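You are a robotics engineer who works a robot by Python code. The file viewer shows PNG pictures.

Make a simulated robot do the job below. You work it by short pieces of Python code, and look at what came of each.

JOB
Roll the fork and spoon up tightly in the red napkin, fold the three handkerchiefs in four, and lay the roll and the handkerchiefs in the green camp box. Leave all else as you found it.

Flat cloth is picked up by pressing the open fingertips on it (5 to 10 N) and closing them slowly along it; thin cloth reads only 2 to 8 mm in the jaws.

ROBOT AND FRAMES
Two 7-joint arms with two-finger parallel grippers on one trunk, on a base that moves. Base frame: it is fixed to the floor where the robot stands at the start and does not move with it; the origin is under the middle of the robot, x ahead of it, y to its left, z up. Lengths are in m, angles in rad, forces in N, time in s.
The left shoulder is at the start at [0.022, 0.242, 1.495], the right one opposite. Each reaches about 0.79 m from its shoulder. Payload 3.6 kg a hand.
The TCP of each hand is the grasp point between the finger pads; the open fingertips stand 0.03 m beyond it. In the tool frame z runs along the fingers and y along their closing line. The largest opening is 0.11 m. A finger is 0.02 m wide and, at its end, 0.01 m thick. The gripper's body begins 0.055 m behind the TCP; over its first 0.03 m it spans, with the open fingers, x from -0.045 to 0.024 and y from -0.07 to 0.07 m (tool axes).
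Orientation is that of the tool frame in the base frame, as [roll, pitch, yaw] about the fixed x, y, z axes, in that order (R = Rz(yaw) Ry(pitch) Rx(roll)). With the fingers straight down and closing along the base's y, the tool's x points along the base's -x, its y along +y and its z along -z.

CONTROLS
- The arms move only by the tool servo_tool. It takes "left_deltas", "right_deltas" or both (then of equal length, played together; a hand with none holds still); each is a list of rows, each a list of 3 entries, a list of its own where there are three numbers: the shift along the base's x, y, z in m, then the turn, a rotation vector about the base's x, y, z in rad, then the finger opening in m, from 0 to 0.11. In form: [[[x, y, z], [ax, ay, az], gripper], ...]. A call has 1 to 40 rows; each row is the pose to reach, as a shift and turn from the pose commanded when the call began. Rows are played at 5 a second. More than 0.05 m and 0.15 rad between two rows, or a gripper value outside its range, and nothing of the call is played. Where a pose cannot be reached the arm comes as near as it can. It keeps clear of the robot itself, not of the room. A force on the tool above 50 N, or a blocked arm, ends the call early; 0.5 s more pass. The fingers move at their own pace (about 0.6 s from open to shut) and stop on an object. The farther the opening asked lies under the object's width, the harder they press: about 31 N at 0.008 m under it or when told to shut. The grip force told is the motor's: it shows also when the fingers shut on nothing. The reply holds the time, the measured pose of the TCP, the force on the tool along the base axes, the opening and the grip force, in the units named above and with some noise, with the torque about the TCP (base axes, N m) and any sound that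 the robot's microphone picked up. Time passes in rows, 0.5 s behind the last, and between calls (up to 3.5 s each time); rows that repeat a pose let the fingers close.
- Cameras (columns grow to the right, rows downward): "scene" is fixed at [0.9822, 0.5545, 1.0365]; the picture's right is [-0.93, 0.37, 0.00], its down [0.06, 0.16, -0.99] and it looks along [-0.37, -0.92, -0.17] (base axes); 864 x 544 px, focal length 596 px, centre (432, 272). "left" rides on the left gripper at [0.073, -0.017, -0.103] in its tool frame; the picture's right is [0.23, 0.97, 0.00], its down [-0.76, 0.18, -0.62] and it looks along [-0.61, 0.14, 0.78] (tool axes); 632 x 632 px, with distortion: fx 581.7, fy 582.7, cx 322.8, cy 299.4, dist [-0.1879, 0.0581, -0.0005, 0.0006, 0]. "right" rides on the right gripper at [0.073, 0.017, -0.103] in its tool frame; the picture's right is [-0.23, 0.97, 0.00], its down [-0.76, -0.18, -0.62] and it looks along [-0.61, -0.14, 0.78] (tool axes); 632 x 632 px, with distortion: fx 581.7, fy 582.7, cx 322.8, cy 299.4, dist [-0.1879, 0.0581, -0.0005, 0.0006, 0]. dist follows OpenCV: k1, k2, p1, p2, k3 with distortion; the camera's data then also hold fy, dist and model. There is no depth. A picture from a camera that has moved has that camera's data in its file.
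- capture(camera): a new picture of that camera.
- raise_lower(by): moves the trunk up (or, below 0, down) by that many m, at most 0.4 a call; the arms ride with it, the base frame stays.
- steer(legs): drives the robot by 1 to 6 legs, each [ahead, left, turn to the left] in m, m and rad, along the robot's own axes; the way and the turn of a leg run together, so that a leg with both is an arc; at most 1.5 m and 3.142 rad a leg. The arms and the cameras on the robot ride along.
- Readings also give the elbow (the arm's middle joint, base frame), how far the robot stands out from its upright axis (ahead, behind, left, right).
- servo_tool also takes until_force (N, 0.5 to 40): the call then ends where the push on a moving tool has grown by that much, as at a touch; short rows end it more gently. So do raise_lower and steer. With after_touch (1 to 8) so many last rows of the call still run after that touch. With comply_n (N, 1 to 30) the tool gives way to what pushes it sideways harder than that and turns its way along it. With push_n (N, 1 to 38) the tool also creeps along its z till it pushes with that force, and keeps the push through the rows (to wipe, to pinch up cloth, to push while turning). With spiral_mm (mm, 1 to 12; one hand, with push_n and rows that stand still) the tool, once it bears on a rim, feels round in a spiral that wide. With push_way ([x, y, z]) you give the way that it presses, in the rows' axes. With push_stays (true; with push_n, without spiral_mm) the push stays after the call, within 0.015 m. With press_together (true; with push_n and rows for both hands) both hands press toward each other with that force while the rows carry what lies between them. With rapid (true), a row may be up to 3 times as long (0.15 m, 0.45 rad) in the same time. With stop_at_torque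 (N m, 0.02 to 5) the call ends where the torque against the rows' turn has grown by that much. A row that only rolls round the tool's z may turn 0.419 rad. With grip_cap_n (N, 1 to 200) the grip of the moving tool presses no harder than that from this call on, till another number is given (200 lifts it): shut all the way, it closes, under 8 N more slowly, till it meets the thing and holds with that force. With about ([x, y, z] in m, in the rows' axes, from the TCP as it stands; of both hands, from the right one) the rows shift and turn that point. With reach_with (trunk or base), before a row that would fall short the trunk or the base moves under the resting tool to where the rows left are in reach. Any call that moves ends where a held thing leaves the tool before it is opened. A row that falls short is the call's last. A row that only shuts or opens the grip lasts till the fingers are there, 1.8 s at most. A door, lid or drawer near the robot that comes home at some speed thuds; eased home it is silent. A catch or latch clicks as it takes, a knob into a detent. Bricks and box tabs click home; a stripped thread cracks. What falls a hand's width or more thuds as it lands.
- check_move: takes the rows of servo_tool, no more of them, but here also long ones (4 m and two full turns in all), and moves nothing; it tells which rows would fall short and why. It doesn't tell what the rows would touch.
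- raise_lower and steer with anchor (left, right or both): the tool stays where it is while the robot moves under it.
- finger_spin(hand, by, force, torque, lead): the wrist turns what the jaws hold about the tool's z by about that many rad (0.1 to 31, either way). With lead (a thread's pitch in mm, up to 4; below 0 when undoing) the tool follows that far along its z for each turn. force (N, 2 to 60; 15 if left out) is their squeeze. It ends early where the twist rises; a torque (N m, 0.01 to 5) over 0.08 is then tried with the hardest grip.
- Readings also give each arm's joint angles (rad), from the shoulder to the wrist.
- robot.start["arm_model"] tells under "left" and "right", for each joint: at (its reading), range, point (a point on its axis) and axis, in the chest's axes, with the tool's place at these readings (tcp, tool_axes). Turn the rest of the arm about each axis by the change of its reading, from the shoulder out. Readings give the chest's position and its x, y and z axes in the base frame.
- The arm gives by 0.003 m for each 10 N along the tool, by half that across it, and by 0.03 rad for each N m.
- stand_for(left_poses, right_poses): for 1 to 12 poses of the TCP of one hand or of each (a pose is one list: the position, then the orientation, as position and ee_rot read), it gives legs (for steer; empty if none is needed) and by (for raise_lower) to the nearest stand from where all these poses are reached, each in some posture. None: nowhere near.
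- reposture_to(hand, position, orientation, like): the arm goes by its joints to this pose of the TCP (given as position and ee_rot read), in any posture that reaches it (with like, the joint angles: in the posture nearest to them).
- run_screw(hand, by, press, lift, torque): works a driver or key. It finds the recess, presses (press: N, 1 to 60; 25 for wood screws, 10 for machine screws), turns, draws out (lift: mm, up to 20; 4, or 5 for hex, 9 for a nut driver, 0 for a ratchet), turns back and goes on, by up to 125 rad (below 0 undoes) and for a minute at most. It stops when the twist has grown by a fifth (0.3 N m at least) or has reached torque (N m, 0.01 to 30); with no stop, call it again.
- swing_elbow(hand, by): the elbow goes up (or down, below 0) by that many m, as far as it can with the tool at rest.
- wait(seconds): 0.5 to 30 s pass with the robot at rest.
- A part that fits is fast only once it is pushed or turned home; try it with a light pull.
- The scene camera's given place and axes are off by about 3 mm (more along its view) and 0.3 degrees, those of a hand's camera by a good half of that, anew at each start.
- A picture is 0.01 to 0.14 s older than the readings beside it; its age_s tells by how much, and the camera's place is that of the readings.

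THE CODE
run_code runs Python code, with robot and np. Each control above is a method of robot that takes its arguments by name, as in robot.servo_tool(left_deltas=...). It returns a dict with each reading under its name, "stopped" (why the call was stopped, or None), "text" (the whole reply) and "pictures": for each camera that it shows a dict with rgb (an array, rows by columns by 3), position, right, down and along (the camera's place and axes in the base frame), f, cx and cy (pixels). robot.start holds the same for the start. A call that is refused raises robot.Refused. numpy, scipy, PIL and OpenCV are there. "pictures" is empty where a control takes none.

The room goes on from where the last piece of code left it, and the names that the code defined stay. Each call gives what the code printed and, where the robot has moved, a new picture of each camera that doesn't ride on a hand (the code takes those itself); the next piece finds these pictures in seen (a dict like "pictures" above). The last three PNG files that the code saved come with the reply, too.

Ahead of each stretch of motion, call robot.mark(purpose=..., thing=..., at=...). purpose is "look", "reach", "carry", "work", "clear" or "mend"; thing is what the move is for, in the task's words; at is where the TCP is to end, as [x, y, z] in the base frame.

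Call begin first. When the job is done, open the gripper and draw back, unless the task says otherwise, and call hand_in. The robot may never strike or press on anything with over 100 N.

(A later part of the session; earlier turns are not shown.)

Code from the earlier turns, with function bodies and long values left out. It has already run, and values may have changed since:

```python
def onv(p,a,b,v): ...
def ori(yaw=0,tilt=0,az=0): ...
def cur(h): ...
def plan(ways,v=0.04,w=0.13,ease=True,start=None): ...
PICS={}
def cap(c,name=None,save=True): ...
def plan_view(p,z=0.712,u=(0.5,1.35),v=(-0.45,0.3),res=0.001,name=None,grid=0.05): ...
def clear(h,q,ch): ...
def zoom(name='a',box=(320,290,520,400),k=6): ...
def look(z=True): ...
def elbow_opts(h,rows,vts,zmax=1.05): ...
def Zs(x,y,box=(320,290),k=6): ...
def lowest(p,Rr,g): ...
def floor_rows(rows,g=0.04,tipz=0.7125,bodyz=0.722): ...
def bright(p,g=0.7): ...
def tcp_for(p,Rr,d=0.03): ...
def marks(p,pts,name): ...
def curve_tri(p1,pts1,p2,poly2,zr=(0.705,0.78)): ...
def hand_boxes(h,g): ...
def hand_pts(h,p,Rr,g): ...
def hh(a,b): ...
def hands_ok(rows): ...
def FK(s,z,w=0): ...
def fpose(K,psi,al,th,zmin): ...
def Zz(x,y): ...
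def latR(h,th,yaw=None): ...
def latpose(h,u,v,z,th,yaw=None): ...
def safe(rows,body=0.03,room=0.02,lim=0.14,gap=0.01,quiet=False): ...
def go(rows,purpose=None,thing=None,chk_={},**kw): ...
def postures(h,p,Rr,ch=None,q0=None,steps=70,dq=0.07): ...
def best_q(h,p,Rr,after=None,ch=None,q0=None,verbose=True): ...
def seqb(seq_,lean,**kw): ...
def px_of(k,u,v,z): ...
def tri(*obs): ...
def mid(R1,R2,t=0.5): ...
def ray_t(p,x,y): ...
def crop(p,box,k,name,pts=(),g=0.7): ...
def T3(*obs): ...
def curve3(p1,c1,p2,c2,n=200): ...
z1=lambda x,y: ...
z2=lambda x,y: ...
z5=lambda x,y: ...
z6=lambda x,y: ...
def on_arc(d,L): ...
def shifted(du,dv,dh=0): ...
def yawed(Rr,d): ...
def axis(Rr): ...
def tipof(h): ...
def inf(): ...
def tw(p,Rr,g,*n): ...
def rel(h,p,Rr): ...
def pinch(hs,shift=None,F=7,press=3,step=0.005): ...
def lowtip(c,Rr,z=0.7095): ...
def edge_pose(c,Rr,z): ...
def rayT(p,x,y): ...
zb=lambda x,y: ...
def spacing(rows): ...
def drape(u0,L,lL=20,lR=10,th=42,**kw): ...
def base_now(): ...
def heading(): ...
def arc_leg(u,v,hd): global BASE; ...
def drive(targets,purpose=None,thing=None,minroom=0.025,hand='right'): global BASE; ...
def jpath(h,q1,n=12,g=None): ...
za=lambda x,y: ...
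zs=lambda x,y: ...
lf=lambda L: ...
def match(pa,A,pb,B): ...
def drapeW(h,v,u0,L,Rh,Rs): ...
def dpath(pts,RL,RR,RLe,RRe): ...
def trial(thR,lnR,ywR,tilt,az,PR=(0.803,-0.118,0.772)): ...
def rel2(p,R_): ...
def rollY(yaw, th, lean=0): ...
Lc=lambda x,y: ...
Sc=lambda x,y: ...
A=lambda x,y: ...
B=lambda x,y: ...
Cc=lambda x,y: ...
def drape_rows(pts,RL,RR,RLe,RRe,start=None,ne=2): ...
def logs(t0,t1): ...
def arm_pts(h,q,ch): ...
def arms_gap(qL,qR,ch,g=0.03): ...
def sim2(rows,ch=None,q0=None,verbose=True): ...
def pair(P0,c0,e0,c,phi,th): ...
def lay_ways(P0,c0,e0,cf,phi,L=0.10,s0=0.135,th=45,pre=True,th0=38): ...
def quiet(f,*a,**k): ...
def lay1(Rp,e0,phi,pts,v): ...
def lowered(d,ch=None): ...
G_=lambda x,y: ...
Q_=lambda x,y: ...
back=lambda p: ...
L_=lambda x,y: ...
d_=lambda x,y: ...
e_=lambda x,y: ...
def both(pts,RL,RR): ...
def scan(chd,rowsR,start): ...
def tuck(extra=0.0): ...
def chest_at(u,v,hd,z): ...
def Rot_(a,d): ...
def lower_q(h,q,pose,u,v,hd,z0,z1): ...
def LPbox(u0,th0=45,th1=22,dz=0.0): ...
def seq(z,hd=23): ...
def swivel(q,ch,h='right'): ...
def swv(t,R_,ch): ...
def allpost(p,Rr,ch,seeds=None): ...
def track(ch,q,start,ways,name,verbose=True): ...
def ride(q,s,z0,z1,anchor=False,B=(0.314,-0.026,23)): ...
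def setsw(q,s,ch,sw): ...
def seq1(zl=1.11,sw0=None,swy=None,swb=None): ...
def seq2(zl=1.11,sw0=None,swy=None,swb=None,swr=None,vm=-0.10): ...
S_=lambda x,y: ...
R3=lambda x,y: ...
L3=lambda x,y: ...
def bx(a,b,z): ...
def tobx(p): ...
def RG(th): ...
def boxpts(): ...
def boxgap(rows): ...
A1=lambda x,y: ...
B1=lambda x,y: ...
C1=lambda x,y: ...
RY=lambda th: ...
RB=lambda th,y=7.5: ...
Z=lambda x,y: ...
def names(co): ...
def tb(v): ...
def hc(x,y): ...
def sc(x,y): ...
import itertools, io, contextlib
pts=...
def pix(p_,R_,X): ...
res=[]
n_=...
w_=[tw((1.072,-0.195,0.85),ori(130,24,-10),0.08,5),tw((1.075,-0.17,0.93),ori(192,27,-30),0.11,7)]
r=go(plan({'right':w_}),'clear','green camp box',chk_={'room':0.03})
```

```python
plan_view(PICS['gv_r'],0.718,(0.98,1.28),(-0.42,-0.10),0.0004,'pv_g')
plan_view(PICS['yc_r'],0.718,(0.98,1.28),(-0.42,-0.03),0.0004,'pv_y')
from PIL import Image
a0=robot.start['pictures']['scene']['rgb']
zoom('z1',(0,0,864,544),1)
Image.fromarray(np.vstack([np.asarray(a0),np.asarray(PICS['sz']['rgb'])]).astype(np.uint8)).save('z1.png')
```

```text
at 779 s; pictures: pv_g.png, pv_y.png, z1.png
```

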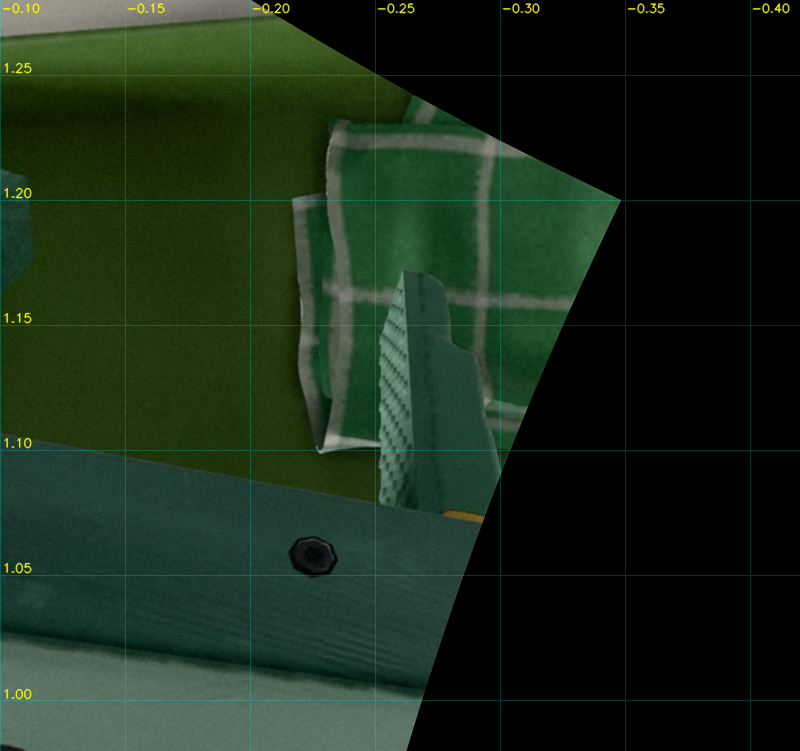

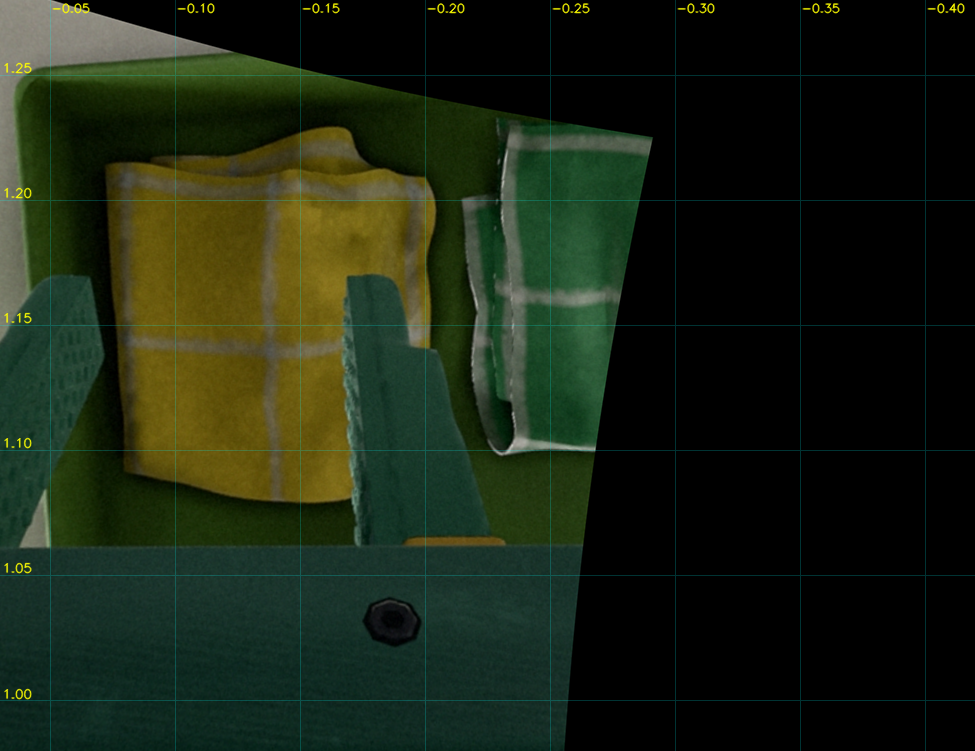

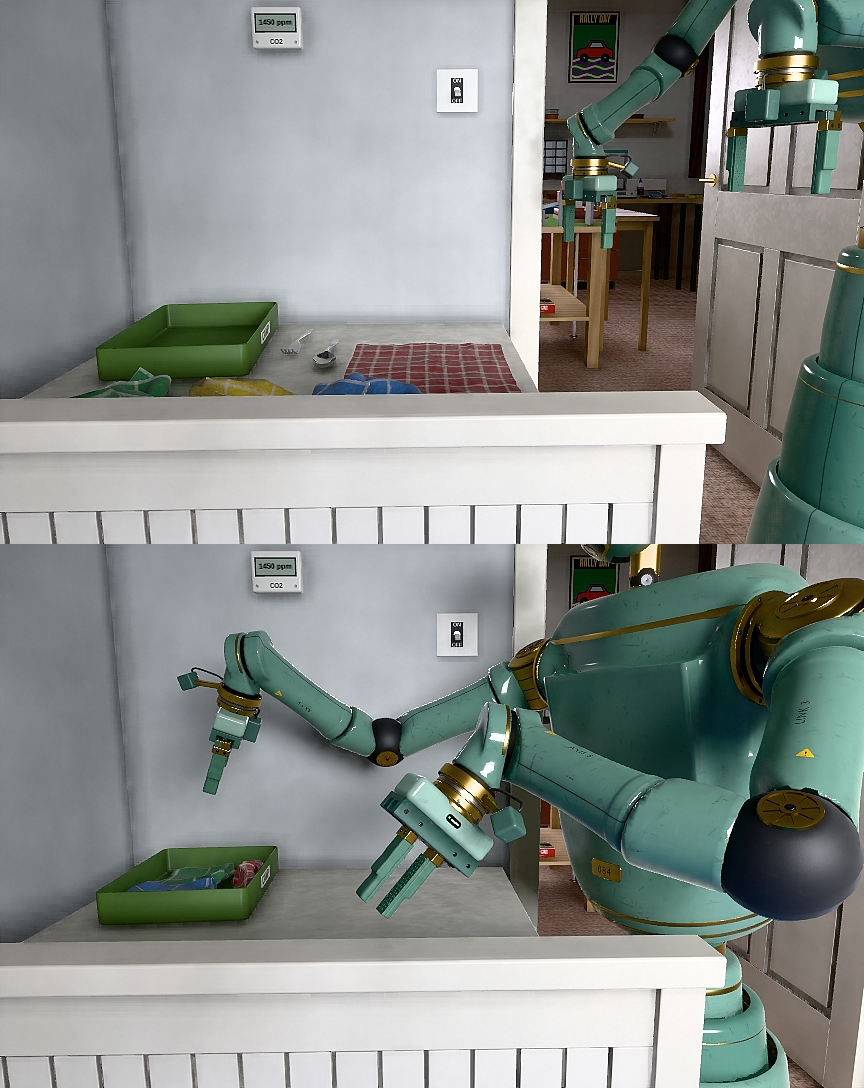

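```python
zoom('z1',(150,305,270,355),9); S=PICS['sz']; P=PICS['ro8']
def sc(x,y): return (150+x/9,305+y/9)
crop(PICS['b16r'],(400,60,632,330),4,'cr',g=0.6)
crop(PICS['ro8'],(340,0,560,140),5,'cr2',g=0.65)
for v_ in (-0.26,-0.28,-0.30): print(v_,np.round(onv(S,219.3,326.4,v_),3))
print(np.round(onv(S,230.7,319.3,-0.36),3))
```

```text
-0.26 [ 1.11 -0.26  0.74]
-0.28 [ 1.117 -0.28   0.734]
-0.3 [ 1.124 -0.3    0.729]
[ 1.12  -0.36   0.728]
at 779 s; pictures: z1.png, cr.png, cr2.png
```

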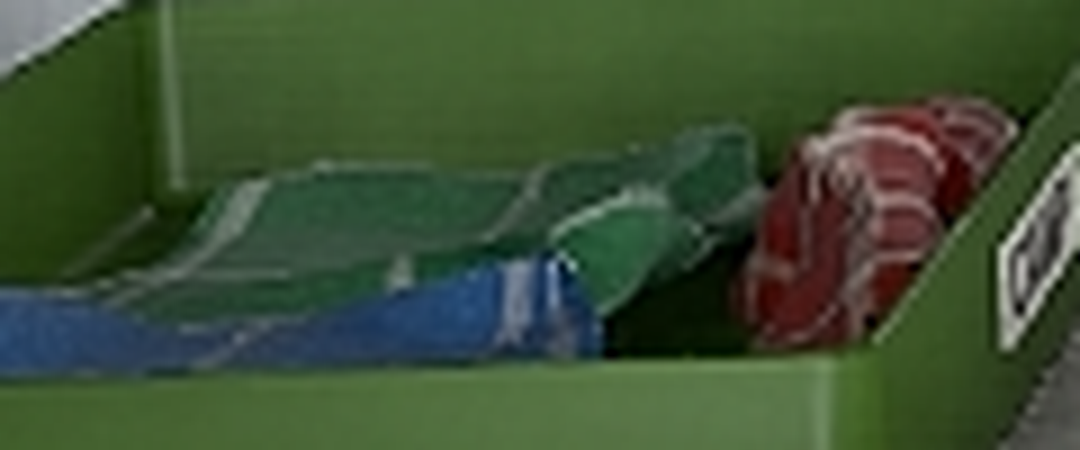

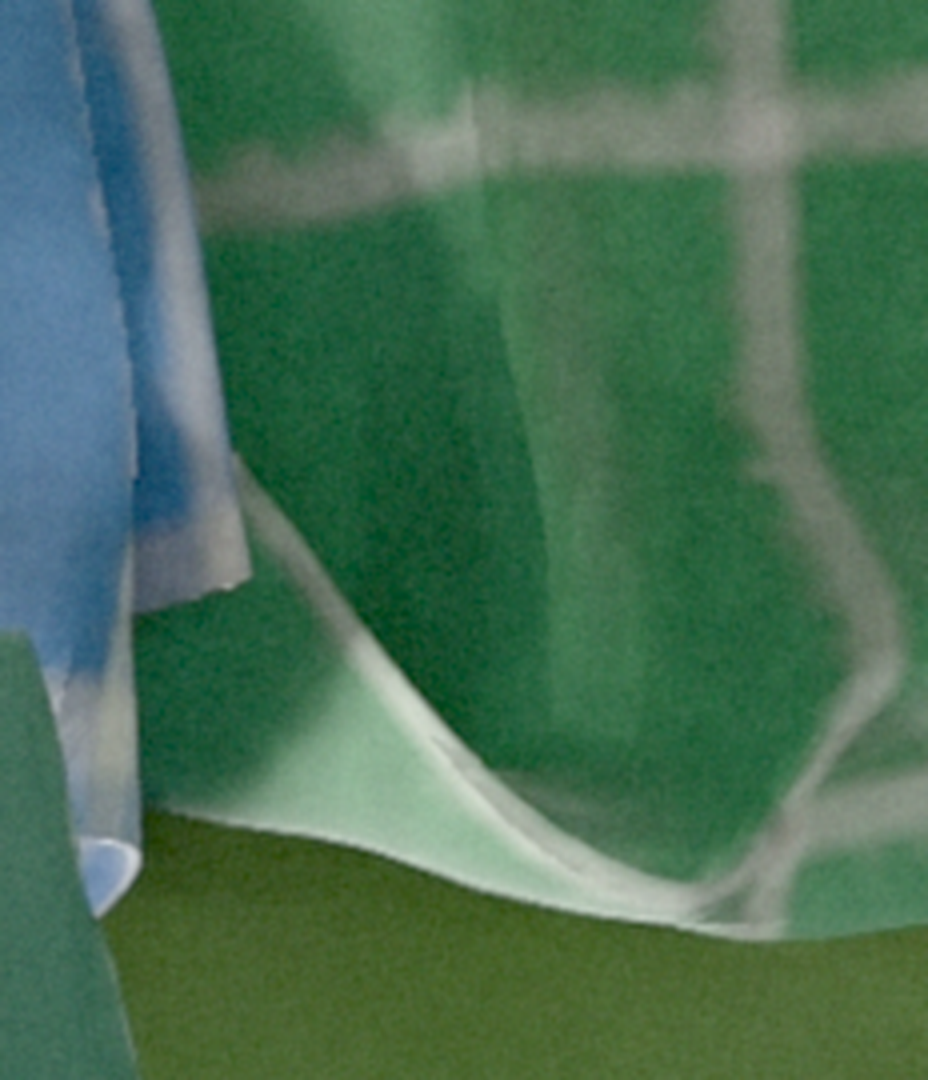

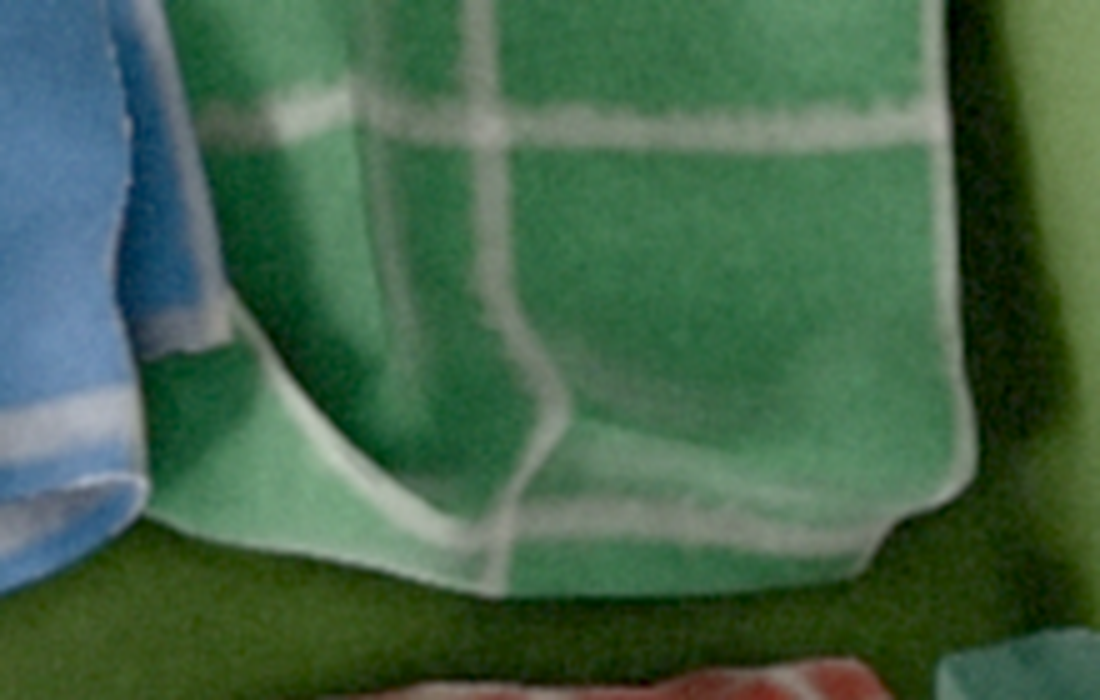

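```python
pl,Rl=cur('left')
Wl=[(pl+np.array([-0.01,0.0,0.05]),Rl,0.08,7)]
Wr_=[tw((1.03,-0.07,0.95),ori(170,36,-10),0.11,7)]
rows=plan({'left':Wl,'right':Wr_})
print(safe(rows,room=0.03))
```

```text
left q [ 1.2   0.52 -1.14  2.23  1.24 -2.19  0.46] err 0.0002 elbow [0.476 0.456 0.956] room 0.130 body 0.144 limit 0.29
right q [ 1.13  0.53 -0.48  1.76  1.39 -2.6  -1.15] err 0.0000 elbow [ 0.778 -0.244  0.956] room 0.076 body 0.200 limit 0.27
hands gap 0.286 (row 6), lowest body z 0.861, room 0.038
True
at 779 s; pictures: none, as the robot has not moved
```

```python
r=go(rows,'clear','green camp box',chk_={'room':0.03})
print(r['stopped'])
cap('right'); PICS['end_r']=PICS['right']
zoom('z1',(85,280,305,395),4)
```

```text
left q [ 1.2   0.52 -1.14  2.23  1.24 -2.19  0.46] err 0.0002 elbow [0.476 0.456 0.956] room 0.130 body 0.144 limit 0.29
right q [ 1.13  0.53 -0.48  1.76  1.39 -2.6  -1.15] err 0.0000 elbow [ 0.778 -0.244  0.956] room 0.076 body 0.200 limit 0.27
hands gap 0.286 (row 6), lowest body z 0.861, room 0.038
  >> left joints allow a turn about the tool's z of: [3.665, -3.491]
  >> right joints allow a turn about the tool's z of: [5.411, -1.92]
l [0.7428 0.2666 0.9125] z [ 0.63  0.21 -0.74] x [-0.35  0.94 -0.03] w 0.0797 g 0.0 F [0.3 0.6 0. ] elb [0.4754 0.4563 0.9559] q [ 1.2   0.52 -1.13  2.23  1.24 -2.2   0.46]
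r [ 1.0119 -0.066   0.9747] z [ 0.58 -0.1  -0.81] x [ 0.8  -0.15  0.59] w 0.1097 g 0.1 F [ 0.5  0.7 -0.1] elb [ 0.7778 -0.2442  0.956 ] q [ 1.13  0.53 -0.49  1.76  1.4  -2.6  -1.14]
t 781.4 base [ 0.3182 -0.0231] 23.8 chest [0.3901 0.0083 1.1102] cx [ 0.8904  0.3957 -0.225 ]
None
at 781 s; pictures: scene, right.png, z1.png
```

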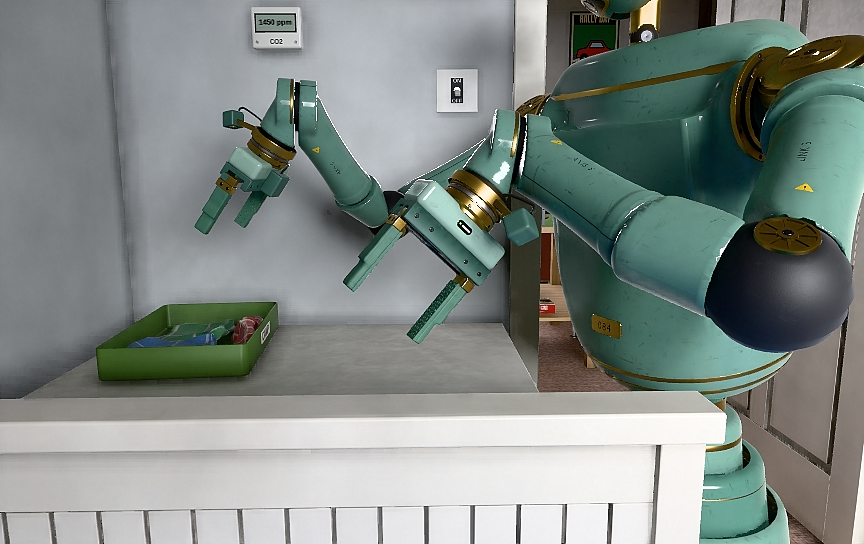

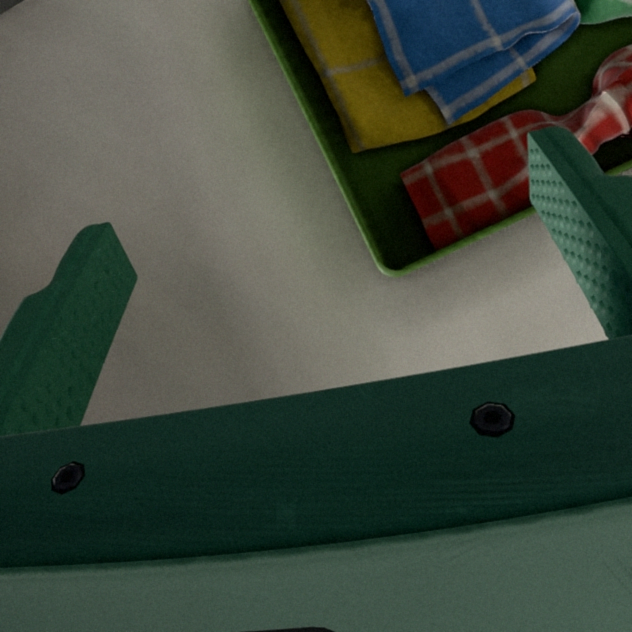

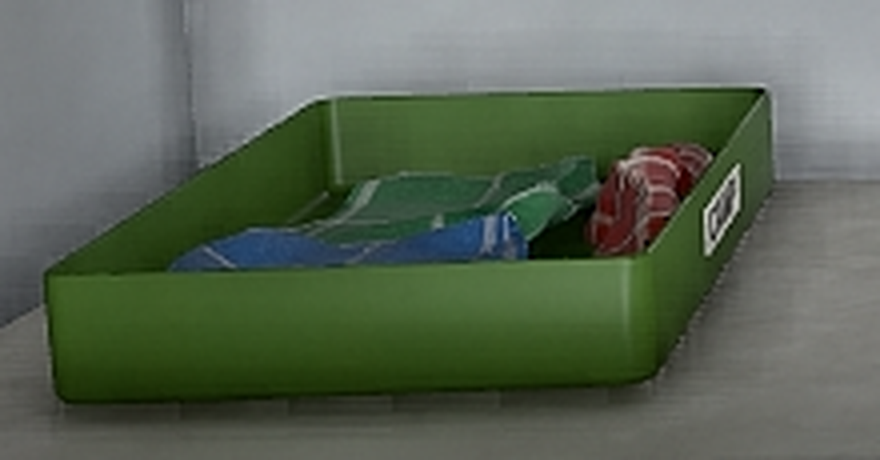

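Request:
hand_in()

```text
Handed in.
```

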